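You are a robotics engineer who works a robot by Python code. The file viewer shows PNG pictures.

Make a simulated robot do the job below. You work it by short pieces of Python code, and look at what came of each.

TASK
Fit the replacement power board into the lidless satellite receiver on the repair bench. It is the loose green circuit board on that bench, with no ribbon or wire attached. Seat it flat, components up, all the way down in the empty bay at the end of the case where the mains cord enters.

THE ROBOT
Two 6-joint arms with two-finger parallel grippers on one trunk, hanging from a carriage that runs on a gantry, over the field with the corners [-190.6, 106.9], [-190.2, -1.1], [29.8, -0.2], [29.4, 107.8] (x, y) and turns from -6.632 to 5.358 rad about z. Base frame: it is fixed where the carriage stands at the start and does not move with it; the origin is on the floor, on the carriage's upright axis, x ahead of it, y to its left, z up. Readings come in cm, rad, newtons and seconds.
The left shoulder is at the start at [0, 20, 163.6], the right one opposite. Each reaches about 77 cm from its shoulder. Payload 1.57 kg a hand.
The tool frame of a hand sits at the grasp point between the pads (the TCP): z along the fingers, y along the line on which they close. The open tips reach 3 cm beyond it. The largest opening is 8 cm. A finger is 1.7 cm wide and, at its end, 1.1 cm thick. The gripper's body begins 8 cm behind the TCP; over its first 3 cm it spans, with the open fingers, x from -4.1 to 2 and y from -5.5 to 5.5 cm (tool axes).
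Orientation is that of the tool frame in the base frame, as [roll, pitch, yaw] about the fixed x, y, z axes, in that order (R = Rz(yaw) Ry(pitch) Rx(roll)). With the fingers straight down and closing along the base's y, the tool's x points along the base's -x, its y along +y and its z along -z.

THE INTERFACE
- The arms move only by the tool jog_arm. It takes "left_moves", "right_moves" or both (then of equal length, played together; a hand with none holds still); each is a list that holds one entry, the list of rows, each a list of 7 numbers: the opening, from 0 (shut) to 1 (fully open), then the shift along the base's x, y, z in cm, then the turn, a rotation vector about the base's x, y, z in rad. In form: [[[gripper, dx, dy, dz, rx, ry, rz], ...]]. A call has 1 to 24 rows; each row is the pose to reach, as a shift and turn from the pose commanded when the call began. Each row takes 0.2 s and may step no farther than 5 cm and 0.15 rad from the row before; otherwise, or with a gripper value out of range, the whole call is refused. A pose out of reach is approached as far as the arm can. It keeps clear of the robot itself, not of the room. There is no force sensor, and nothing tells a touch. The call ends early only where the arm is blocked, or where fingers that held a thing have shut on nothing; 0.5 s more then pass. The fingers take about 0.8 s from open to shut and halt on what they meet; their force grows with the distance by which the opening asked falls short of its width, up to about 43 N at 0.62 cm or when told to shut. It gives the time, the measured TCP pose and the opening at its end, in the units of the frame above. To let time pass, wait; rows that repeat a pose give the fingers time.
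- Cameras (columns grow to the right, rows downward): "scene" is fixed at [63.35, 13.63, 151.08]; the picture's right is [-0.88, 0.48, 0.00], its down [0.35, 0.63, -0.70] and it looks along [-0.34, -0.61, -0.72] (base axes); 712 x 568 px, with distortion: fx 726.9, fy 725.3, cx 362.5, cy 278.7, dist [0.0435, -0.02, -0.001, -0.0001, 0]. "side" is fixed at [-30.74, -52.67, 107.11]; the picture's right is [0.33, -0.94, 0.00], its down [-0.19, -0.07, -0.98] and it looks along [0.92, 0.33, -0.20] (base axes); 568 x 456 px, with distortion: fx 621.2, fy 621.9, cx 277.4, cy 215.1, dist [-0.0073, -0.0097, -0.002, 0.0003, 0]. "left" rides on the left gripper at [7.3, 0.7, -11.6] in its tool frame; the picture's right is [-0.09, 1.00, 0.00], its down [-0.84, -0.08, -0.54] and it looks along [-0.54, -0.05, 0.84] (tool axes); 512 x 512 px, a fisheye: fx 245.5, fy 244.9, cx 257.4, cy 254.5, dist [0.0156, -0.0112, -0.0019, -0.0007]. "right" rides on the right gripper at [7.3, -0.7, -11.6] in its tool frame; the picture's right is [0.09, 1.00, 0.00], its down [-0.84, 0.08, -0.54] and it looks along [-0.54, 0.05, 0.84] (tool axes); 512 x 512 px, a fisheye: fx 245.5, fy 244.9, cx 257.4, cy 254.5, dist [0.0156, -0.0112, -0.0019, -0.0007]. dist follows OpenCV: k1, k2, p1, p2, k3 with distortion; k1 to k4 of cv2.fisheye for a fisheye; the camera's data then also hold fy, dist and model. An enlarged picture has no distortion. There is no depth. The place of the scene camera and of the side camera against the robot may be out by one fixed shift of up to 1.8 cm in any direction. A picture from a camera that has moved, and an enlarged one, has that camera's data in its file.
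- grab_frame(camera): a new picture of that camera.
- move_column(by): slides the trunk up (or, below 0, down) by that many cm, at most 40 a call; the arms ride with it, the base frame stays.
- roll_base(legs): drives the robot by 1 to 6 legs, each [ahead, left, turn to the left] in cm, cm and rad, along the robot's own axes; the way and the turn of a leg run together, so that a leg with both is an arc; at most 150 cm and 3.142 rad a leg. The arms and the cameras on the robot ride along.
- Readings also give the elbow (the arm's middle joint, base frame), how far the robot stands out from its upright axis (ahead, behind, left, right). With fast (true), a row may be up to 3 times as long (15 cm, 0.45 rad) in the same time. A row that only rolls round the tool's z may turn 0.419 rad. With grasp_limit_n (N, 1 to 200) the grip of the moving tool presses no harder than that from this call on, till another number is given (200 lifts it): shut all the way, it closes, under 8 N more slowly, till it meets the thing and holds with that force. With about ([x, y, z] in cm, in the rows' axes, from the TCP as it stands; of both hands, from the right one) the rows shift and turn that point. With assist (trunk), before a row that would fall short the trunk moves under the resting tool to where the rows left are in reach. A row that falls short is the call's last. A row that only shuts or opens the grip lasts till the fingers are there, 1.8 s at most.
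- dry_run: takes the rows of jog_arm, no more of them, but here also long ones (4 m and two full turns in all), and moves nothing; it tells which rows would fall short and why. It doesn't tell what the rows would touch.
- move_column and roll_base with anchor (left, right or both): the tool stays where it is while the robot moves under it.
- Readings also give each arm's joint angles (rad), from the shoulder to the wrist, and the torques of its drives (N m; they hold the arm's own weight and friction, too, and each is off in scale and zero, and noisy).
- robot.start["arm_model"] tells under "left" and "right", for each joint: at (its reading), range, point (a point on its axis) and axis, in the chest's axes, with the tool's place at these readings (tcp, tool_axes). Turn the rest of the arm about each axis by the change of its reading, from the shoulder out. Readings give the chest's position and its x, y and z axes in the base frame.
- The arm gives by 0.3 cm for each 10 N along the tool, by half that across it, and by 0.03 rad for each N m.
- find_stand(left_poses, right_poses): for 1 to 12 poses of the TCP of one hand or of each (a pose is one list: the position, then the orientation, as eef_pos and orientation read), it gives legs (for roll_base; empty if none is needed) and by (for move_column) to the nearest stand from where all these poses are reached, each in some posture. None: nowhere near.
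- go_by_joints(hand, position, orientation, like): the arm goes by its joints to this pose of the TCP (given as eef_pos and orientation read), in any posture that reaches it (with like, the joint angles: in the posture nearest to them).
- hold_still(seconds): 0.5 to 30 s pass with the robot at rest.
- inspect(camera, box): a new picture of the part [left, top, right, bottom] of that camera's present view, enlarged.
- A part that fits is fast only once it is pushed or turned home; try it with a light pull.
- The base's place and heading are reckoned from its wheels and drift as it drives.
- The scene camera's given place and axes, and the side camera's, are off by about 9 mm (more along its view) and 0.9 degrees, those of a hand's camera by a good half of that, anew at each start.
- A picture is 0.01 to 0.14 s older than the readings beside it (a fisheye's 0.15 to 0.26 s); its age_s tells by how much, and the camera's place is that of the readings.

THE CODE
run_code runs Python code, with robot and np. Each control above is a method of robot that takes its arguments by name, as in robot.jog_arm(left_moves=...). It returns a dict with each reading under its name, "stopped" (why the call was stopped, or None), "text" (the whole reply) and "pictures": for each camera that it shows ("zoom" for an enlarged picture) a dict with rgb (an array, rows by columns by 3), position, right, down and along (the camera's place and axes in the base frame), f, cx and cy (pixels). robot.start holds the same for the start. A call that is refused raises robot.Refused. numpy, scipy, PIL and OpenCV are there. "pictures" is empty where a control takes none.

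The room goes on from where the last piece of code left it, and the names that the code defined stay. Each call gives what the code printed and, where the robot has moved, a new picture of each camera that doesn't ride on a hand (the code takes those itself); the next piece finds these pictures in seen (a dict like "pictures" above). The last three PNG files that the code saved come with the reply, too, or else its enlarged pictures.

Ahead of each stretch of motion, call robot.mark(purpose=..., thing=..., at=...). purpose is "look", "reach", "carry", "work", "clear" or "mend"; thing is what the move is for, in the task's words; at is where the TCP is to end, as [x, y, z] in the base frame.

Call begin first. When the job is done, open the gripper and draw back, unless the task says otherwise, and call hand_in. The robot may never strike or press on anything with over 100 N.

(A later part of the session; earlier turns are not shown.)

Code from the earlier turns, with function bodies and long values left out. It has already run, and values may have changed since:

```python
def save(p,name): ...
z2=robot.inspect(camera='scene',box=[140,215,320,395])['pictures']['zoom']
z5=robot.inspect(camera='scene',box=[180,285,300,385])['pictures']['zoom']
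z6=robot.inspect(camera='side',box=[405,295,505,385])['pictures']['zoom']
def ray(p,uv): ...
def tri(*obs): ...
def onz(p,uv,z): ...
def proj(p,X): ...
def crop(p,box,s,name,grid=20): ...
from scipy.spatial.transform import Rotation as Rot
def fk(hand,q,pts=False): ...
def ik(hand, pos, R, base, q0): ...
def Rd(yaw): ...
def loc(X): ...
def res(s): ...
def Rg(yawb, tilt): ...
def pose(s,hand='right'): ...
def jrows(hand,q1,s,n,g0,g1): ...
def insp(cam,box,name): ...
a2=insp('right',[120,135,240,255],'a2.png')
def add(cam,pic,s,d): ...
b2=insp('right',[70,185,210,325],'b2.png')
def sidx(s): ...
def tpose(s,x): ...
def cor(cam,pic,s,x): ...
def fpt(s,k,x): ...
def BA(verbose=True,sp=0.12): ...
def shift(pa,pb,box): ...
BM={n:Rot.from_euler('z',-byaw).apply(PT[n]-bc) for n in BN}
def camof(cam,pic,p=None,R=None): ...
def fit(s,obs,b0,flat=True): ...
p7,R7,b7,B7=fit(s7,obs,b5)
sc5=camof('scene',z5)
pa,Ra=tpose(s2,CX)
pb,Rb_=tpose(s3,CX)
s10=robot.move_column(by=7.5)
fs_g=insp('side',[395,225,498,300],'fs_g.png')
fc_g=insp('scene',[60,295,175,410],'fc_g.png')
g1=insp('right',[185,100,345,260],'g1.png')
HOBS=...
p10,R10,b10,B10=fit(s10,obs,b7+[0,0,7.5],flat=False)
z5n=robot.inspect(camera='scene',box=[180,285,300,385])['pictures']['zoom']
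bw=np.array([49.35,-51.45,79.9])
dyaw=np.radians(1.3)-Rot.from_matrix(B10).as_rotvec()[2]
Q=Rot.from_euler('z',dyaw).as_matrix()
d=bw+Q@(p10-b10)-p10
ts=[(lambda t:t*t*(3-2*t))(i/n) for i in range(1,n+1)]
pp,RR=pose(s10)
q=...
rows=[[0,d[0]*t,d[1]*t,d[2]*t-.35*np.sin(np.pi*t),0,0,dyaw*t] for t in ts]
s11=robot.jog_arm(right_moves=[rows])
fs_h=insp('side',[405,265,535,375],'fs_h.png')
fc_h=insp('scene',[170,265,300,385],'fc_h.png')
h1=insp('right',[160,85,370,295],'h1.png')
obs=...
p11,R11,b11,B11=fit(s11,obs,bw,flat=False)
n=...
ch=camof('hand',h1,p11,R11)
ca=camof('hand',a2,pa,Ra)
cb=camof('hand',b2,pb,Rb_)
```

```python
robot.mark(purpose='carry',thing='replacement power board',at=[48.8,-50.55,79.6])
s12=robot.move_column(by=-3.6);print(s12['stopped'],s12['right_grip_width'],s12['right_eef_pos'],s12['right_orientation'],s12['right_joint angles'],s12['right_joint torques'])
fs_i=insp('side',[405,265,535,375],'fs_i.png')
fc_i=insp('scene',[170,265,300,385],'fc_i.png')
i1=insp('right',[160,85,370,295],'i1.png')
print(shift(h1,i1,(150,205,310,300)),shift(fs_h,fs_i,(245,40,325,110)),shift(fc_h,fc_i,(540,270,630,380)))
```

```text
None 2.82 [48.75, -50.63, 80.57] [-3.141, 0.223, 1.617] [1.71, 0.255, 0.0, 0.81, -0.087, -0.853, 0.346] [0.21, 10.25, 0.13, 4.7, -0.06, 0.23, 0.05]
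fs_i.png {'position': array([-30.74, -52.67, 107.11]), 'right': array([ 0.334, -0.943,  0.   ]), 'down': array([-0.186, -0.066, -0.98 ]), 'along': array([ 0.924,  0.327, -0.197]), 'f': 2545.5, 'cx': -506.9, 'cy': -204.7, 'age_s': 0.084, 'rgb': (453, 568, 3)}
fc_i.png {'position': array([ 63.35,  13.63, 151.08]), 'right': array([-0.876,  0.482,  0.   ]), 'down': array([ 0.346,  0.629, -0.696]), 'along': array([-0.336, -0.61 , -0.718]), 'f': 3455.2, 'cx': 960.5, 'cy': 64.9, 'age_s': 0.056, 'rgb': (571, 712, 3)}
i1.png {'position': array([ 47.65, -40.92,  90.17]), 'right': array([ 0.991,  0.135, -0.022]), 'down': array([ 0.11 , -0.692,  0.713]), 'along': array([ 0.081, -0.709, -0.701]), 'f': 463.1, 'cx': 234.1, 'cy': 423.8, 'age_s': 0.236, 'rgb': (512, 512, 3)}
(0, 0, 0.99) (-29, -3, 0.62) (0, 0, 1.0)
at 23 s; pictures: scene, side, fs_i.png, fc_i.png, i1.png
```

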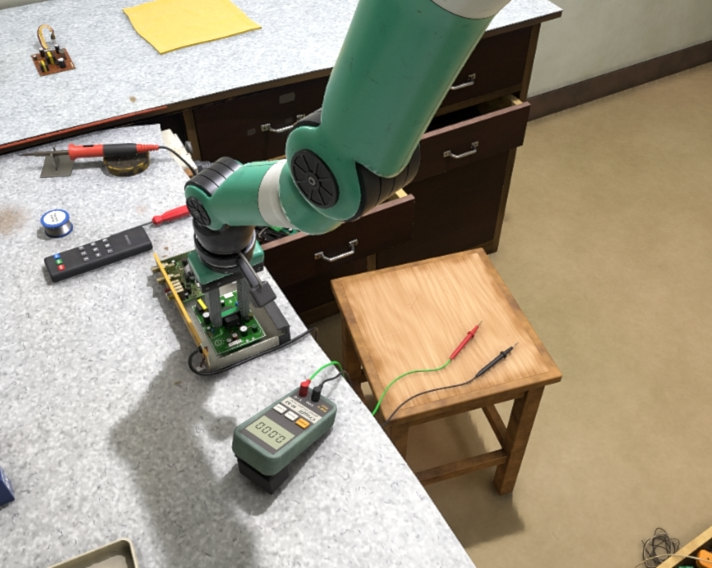

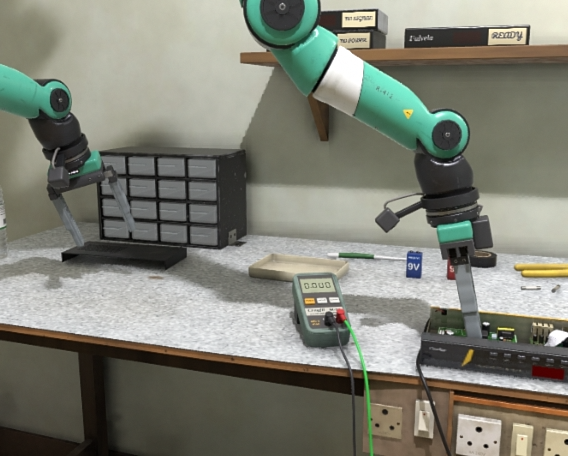

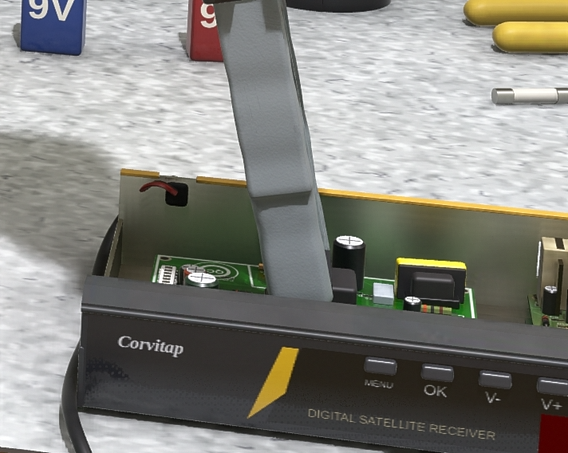

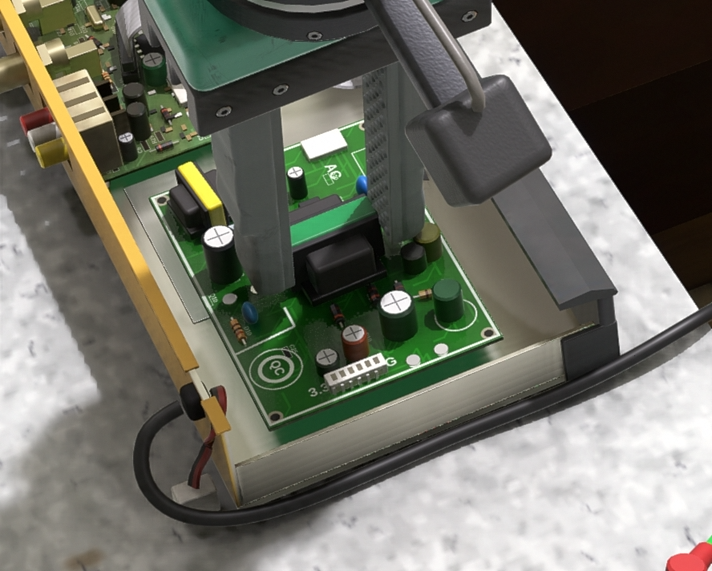

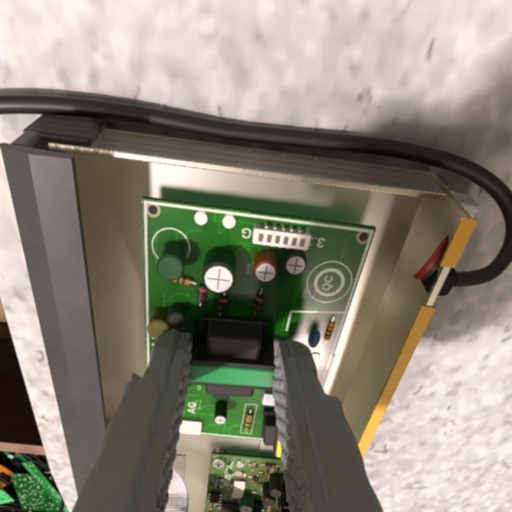

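```python
fc_i2=insp('scene',[190,285,285,375],'fc_i2.png')
i2=insp('right',[195,110,335,190],'i2.png')
obs=[('hand',i1,{'B':(142,198),'C':(375,228),'hB':(153,210.5),'hC':(363,237.5),'cap2':(218.5,278.5),'redcap':(265.5,272),'smallcap':(220,419.5),'lip':(73,157),'rt':(461,217),'notch':(421,306),'fo':(1,145)}),
('side',fs_i,{'C':(157,256),'D':(472,288),'bigcap':(349,240),'cap2':(202,277),'smallcap':(413,299.5)}),
('scene',fc_i,{'D':(150,196),'C':(269,428),'B':(503,337),'hB':(487,333),'hC':(276,416),'cap2':(396,301),'bigcap':(218.5,236),'smallcap':(295,173)})]
p12,R12,b12,B12=fit(s12,obs,b11-[0,0,3.6],flat=False)
for h in (74.9,75.0,75.1,75.2,75.3,75.4,75.5):
    o=[]
    for n in 'BC':
        X=b12+B12@BM[n];X[2]=2*h-(X[2]-.16);o+=[proj(camof('scene',fc_i2),X).round(),proj(camof('hand',i2,p12,R12),X).round()]
    print(h,o)
```

```text
fc_i2.png {'position': array([ 63.35,  13.63, 151.08]), 'right': array([-0.876,  0.482,  0.   ]), 'down': array([ 0.346,  0.629, -0.696]), 'along': array([-0.336, -0.61 , -0.718]), 'f': 4604.8, 'cx': 1146.3, 'cy': -40.0, 'age_s': 0.056, 'rgb': (571, 712, 3)}
i2.png {'position': array([ 47.65, -40.92,  90.17]), 'right': array([ 0.991,  0.135, -0.022]), 'down': array([ 0.11 , -0.692,  0.713]), 'along': array([ 0.081, -0.709, -0.701]), 'f': 768.6, 'cx': 226.2, 'cy': 625.8, 'age_s': 0.236, 'rgb': (512, 512, 3)}
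large res []
hand err [ 0.359  0.056 -0.158  0.028  0.029  0.548] board [ 49.429 -51.578  76.198] deg [ 0.022 -0.274  1.183]
74.9 [array([546., 394.]), array([ 93., 205.]), array([241., 519.]), array([436., 249.])]
75.0 [array([545., 389.]), array([ 91., 209.]), array([240., 513.]), array([438., 252.])]
75.1 [array([544., 383.]), array([ 90., 212.]), array([239., 507.]), array([439., 256.])]
75.2 [array([543., 377.]), array([ 88., 216.]), array([237., 501.]), array([441., 260.])]
75.3 [array([542., 371.]), array([ 87., 219.]), array([236., 496.]), array([443., 264.])]
75.4 [array([542., 365.]), array([ 85., 223.]), array([235., 490.]), array([445., 268.])]
75.5 [array([541., 359.]), array([ 84., 227.]), array([234., 484.]), array([447., 272.])]
at 23 s; pictures: fc_i2.png, i2.png
```

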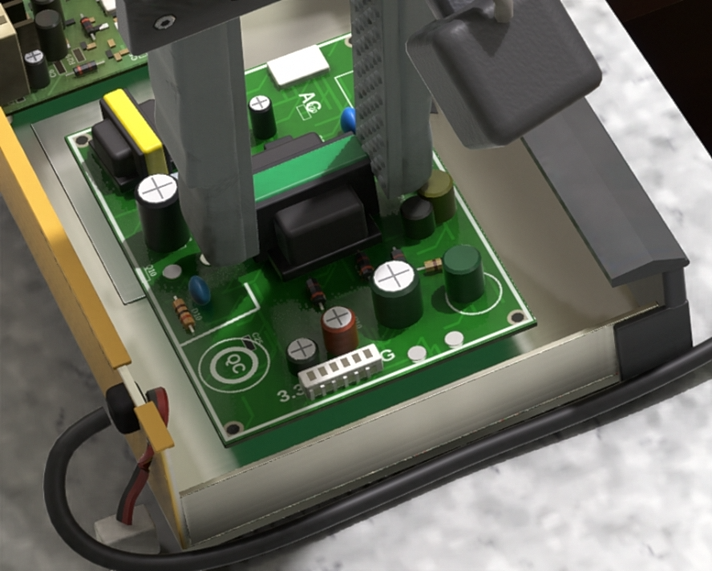

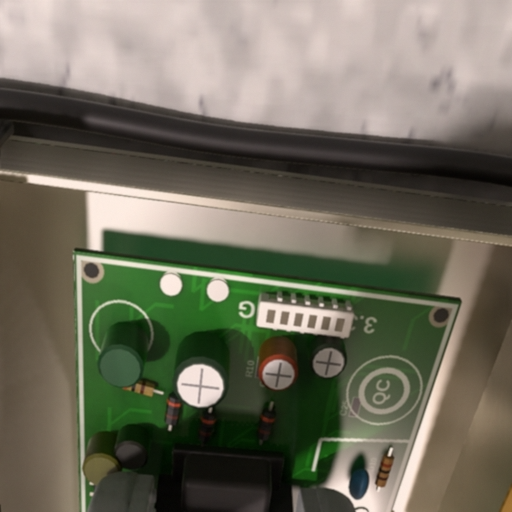

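```python
robot.mark(purpose='work',thing='replacement power board',at=[48.78,-50.6,79.5])
ref=robot.inspect(camera='side',box=[425,270,520,345])['pictures']['zoom']
s13=robot.jog_arm(right_moves=[[[0,0,0,-z,0,0,0] for z in (.25,.5,.72,.88,1.0)]]);print(s13['stopped'],s13['right_grip_width'],s13['right_eef_pos'],s13['right_orientation'],s13['right_joint angles'],s13['right_joint torques'])
fs_j=insp('side',[425,270,520,345],'fs_j.png')
fc_j=insp('scene',[190,285,285,375],'fc_j.png')
j2=insp('right',[195,110,335,190],'j2.png')
print('in hand',shift(i2,j2,(150,270,360,410)),'board scene',shift(fc_i2,fc_j,(285,255,425,365)),'case',shift(fc_i2,fc_j,(600,240,700,380)))
cs=camof('scene',fc_j);X=b12+B12@BM['cap2'];print('px per cm',proj(cs,X-[0,0,1])-proj(cs,X))
cs=camof('side',fs_j);X=b12+B12@BM['bigcap'];print(proj(cs,X),proj(cs,X-[0,0,1]))
```

```text
None 2.82 [48.69, -50.66, 79.64] [-3.138, 0.223, 1.615] [1.71, 0.293, 0.0, 0.702, -0.094, -0.785, 0.356] [0.27, 9.04, 0.11, 3.61, 0.1, 0.18, -0.03]
fs_j.png {'position': array([-30.74, -52.67, 107.11]), 'right': array([ 0.334, -0.943,  0.   ]), 'down': array([-0.186, -0.066, -0.98 ]), 'along': array([ 0.924,  0.327, -0.197]), 'f': 3694.5, 'cx': -878.3, 'cy': -324.5, 'age_s': 0.051, 'rgb': (453, 568, 3)}
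fc_j.png {'position': array([ 63.35,  13.63, 151.08]), 'right': array([-0.876,  0.482,  0.   ]), 'down': array([ 0.346,  0.629, -0.696]), 'along': array([-0.336, -0.61 , -0.718]), 'f': 4604.8, 'cx': 1146.3, 'cy': -40.0, 'age_s': 0.089, 'rgb': (571, 712, 3)}
j2.png {'position': array([ 47.69, -40.97,  89.43]), 'right': array([ 0.991,  0.135, -0.024]), 'down': array([ 0.112, -0.692,  0.714]), 'along': array([ 0.08 , -0.709, -0.7  ]), 'f': 768.6, 'cx': 226.2, 'cy': 625.8, 'age_s': 0.236, 'rgb': (512, 512, 3)}
in hand (0, 0, 0.97) board scene (6, 27, 0.99) case (0, 0, 1.0)
px per cm [ 5.205 30.784]
[365.585 320.61 ] [362.947 363.653]
at 24 s; pictures: scene, side, fs_j.png, fc_j.png, j2.png
```

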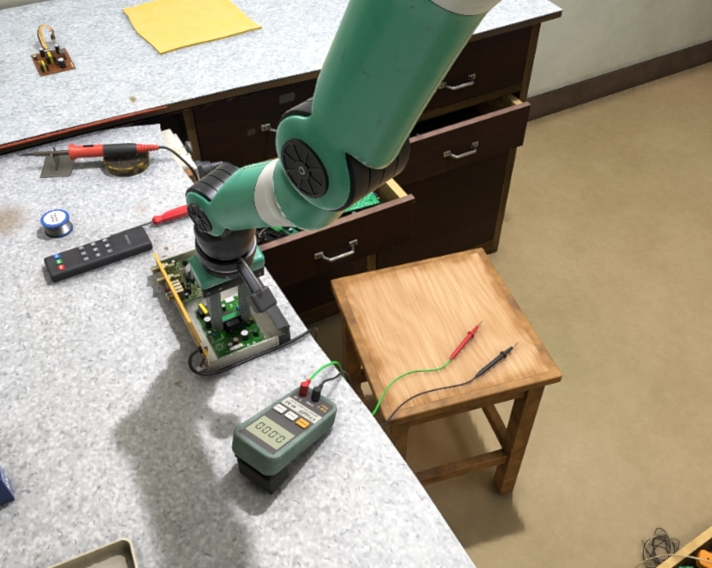

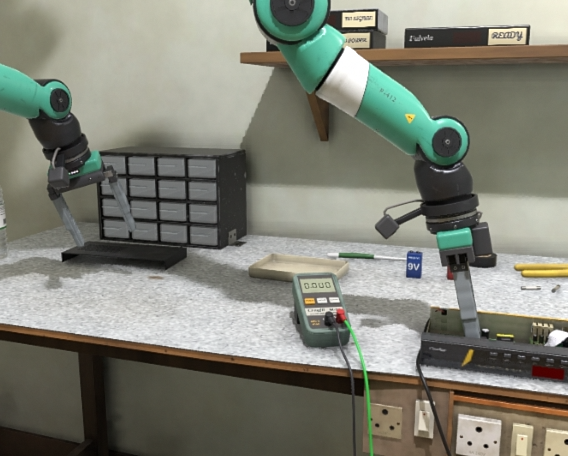

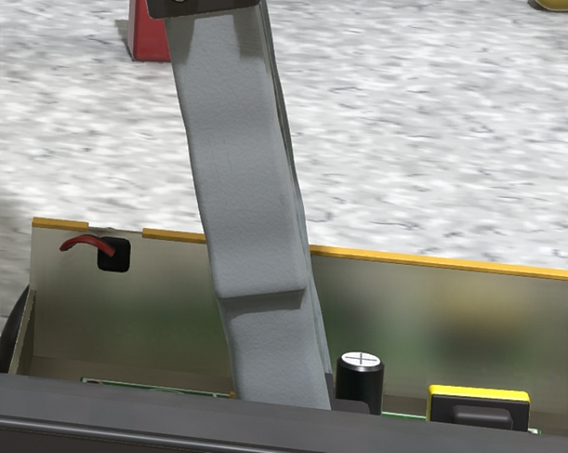

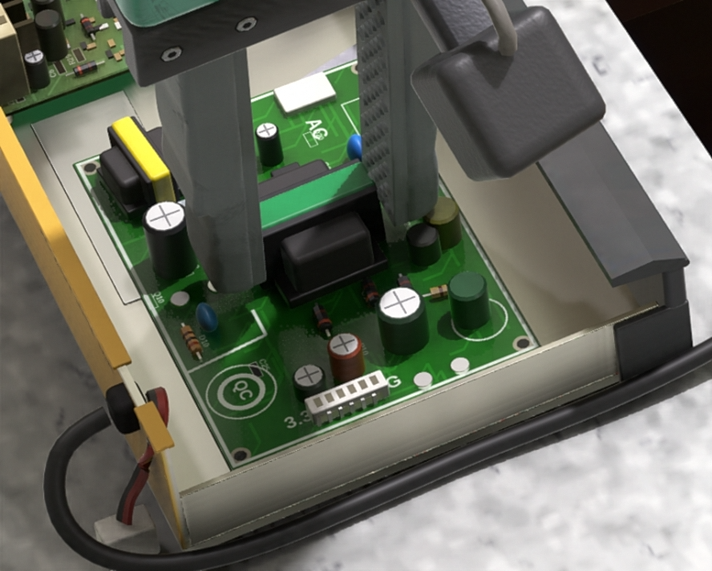

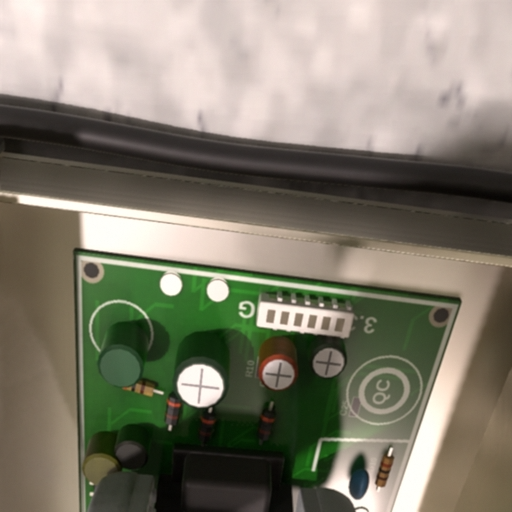

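```python
robot.mark(purpose='work',thing='replacement power board',at=[48.75,-50.6,79.35])
s14=robot.jog_arm(right_moves=[[[0,0,0,-z,0,0,0] for z in (.13,.25)]]);print(s14['stopped'],s14['right_grip_width'],s14['right_eef_pos'],s14['right_orientation'],s14['right_joint angles'],s14['right_joint torques'])
fs_k=insp('side',[425,270,520,345],'fs_k.png')
fc_k=insp('scene',[190,285,285,375],'fc_k.png')
k2=insp('right',[195,110,335,190],'k2.png')
print('in hand',shift(j2,k2,(150,270,360,410)),'board scene',shift(fc_j,fc_k,(285,280,425,390)),shift(fc_j,fc_k,(70,120,160,230)),'case',shift(fc_j,fc_k,(600,240,700,380)),'side',shift(fs_j,fs_k,(338,345,390,385)),shift(fs_j,fs_k,(200,240,310,330)))
```

```text
None 2.82 [48.69, -50.67, 79.64] [-3.138, 0.223, 1.615] [1.71, 0.295, 0.0, 0.696, -0.096, -0.782, 0.356] [0.09, 7.43, 0.14, 3.03, 0.12, 0.56, 0.01]
fs_k.png {'position': array([-30.74, -52.67, 107.11]), 'right': array([ 0.334, -0.943,  0.   ]), 'down': array([-0.186, -0.066, -0.98 ]), 'along': array([ 0.924,  0.327, -0.197]), 'f': 3694.5, 'cx': -878.3, 'cy': -324.5, 'age_s': 0.051, 'rgb': (453, 568, 3)}
fc_k.png {'position': array([ 63.35,  13.63, 151.08]), 'right': array([-0.876,  0.482,  0.   ]), 'down': array([ 0.346,  0.629, -0.696]), 'along': array([-0.336, -0.61 , -0.718]), 'f': 4604.8, 'cx': 1146.3, 'cy': -40.0, 'age_s': 0.089, 'rgb': (571, 712, 3)}
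k2.png {'position': array([ 47.7 , -40.99,  89.42]), 'right': array([ 0.991,  0.135, -0.024]), 'down': array([ 0.112, -0.692,  0.714]), 'along': array([ 0.08, -0.71, -0.7 ]), 'f': 768.6, 'cx': 226.2, 'cy': 625.8, 'age_s': 0.237, 'rgb': (512, 512, 3)}
in hand (0, 0, 1.0) board scene (-1, 0, 0.99) (0, 0, 0.99) case (0, 0, 1.0) side (1, 0, 0.98) (1, 0, 1.0)
at 24 s; pictures: scene, side, fs_k.png, fc_k.png, k2.png
```

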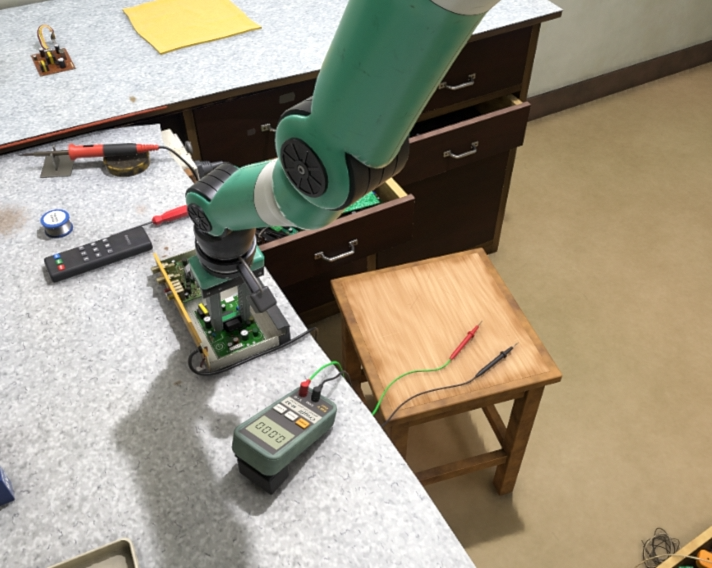

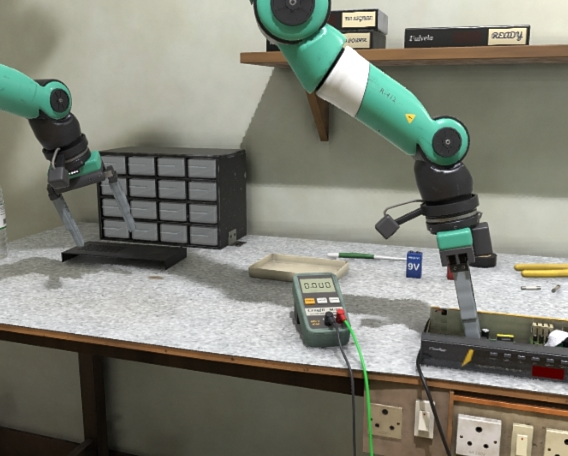

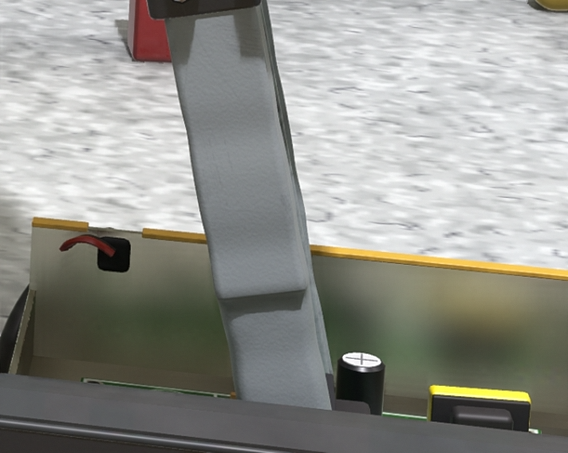

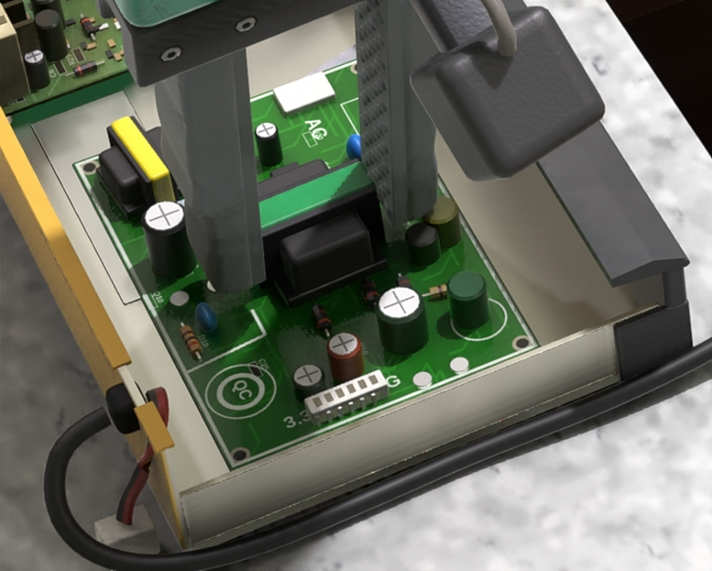

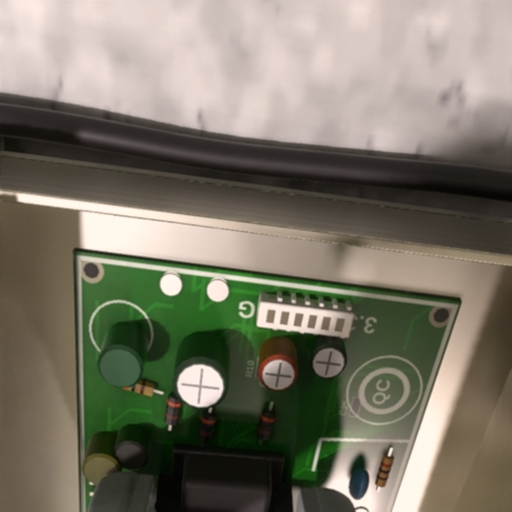

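```python
robot.mark(purpose='clear',thing='replacement power board',at=[48.7,-50.6,94.0])
s15=robot.jog_arm(right_moves=[[[0,0,0,.3,0,0,0],[.46,0,0,.3,0,0,0]]]);print(s15['stopped'],s15['right_grip_width'],s15['right_eef_pos'])
if s15['right_grip_width']>3.4:
    s16=robot.move_column(by=14);print(s16['stopped'],s16['right_grip_width'],s16['right_eef_pos'])
    fs_l=insp('side',[425,270,520,345],'fs_l.png')
    fc_l=insp('scene',[140,215,320,395],'fc_l.png')
    l1=insp('right',[195,75,335,225],'l1.png')
    print('case',shift(z2,fc_l,(480,320,560,420)),shift(z2,fc_l,(100,110,180,280)),'board',shift(fs_k,fs_l,(338,345,390,385)))
```

```text
None 3.74 [48.66, -50.61, 79.61]
None 3.74 [48.86, -50.44, 93.53]
fs_l.png {'position': array([-30.74, -52.67, 107.11]), 'right': array([ 0.334, -0.943,  0.   ]), 'down': array([-0.186, -0.066, -0.98 ]), 'along': array([ 0.924,  0.327, -0.197]), 'f': 3694.5, 'cx': -878.3, 'cy': -324.5, 'age_s': 0.062, 'rgb': (453, 568, 3)}
fc_l.png {'position': array([ 63.35,  13.63, 151.08]), 'right': array([-0.876,  0.482,  0.   ]), 'down': array([ 0.346,  0.629, -0.696]), 'along': array([-0.336, -0.61 , -0.718]), 'f': 2301.4, 'cx': 773.9, 'cy': 202.0, 'age_s': 0.099, 'rgb': (571, 712, 3)}
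l1.png {'position': array([ 47.62, -40.92, 103.15]), 'right': array([ 0.991,  0.135, -0.024]), 'down': array([ 0.112, -0.692,  0.713]), 'along': array([ 0.08 , -0.709, -0.701]), 'f': 629.2, 'cx': 229.3, 'cy': 588.0, 'age_s': 0.247, 'rgb': (512, 512, 3)}
case (0, 0, 1.0) (0, 0, 1.0) board (-1, 2, 0.98)
at 28 s; pictures: scene, side, fs_l.png, fc_l.png, l1.png
```

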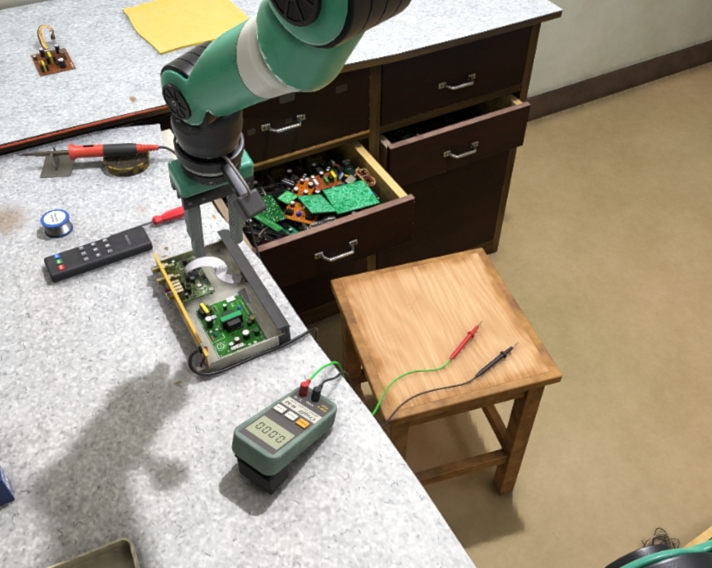

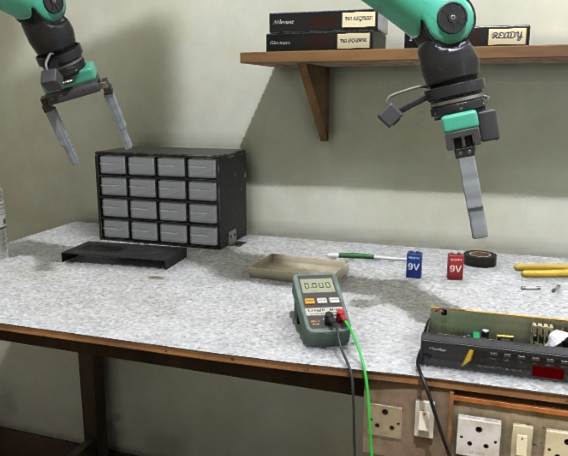

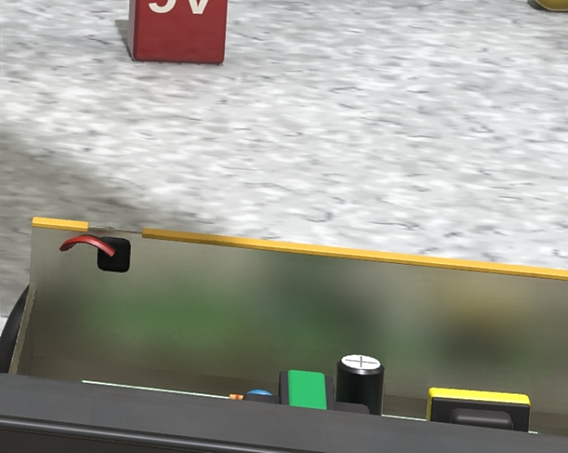

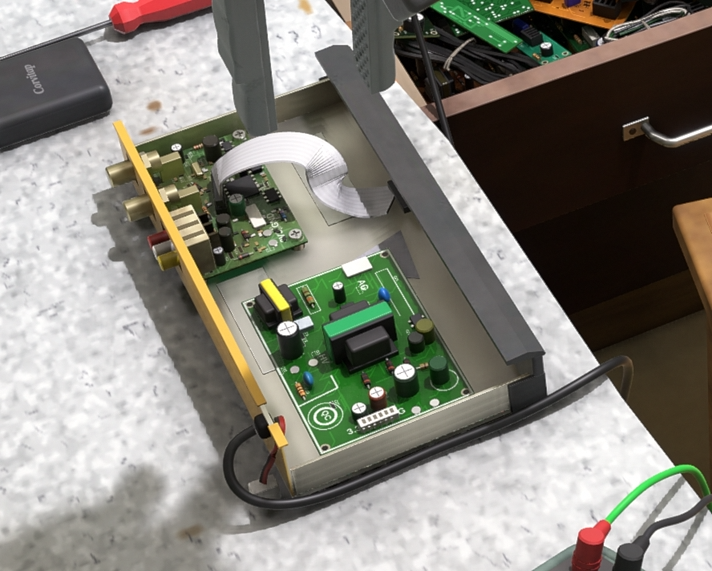

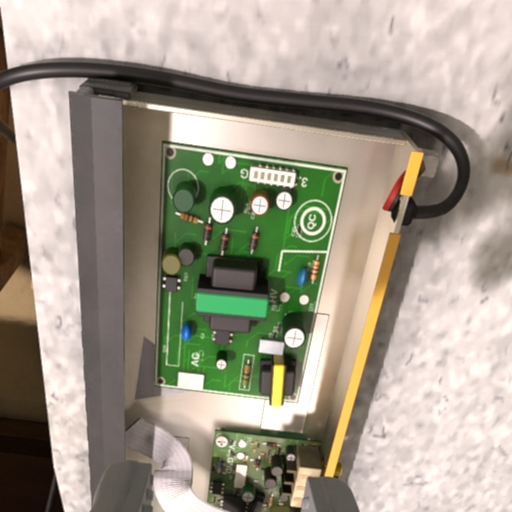

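```python
obs=[('hand',l1,{'A':(156,387),'B':(162,141),'C':(349,168),'hA':(162,381),'hB':(170.5,153),'hC':(338,177),'cap2':(221,209),'redcap':(259.5,205),'smallcap':(221.5,364),'bigcap':(294,337.5),'lip':(122,99),'rt':(411,152),'notch':(389,233),'fo':(69,93)}),
('side',fs_l,{'C':(82,381),'D':(538,432),'bigcap':(360,361)}),
('scene',fc_l,{'A':(386,249),'D':(242,302),'C':(321,455),'hB':(465,392),'hC':(325,447),'cap2':(404,372),'bigcap':(287,329),'smallcap':(338,286)})]
pf,Rf,bf,Bf=fit(s16,obs,b12-[0,0,.9],flat=False)
for n in 'ABCD': print(n,bf+Bf@BM[n])
print('floor label',tri((sc5,(133,273)),(camof('side',z6),(412,213)),(camof('hand',l1,pf,Rf),(328,315))))
```

```text
large res []
hand err [ 0.141 -0.033 -0.043  0.107  0.148  0.821] board [ 49.262 -51.545  75.337] deg [ 0.208 -0.139  1.438]
A [ 45.896 -56.509  75.311]
B [ 45.665 -46.739  75.346]
C [ 52.626 -46.549  75.363]
D [ 52.861 -56.384  75.328]
floor label (array([ 53.284, -52.042,  75.27 ]), [0.01, 0.03, 0.02])
at 28 s; pictures: none, as the robot has not moved
```

Request:
hand_in()

```text
Handed in.
```

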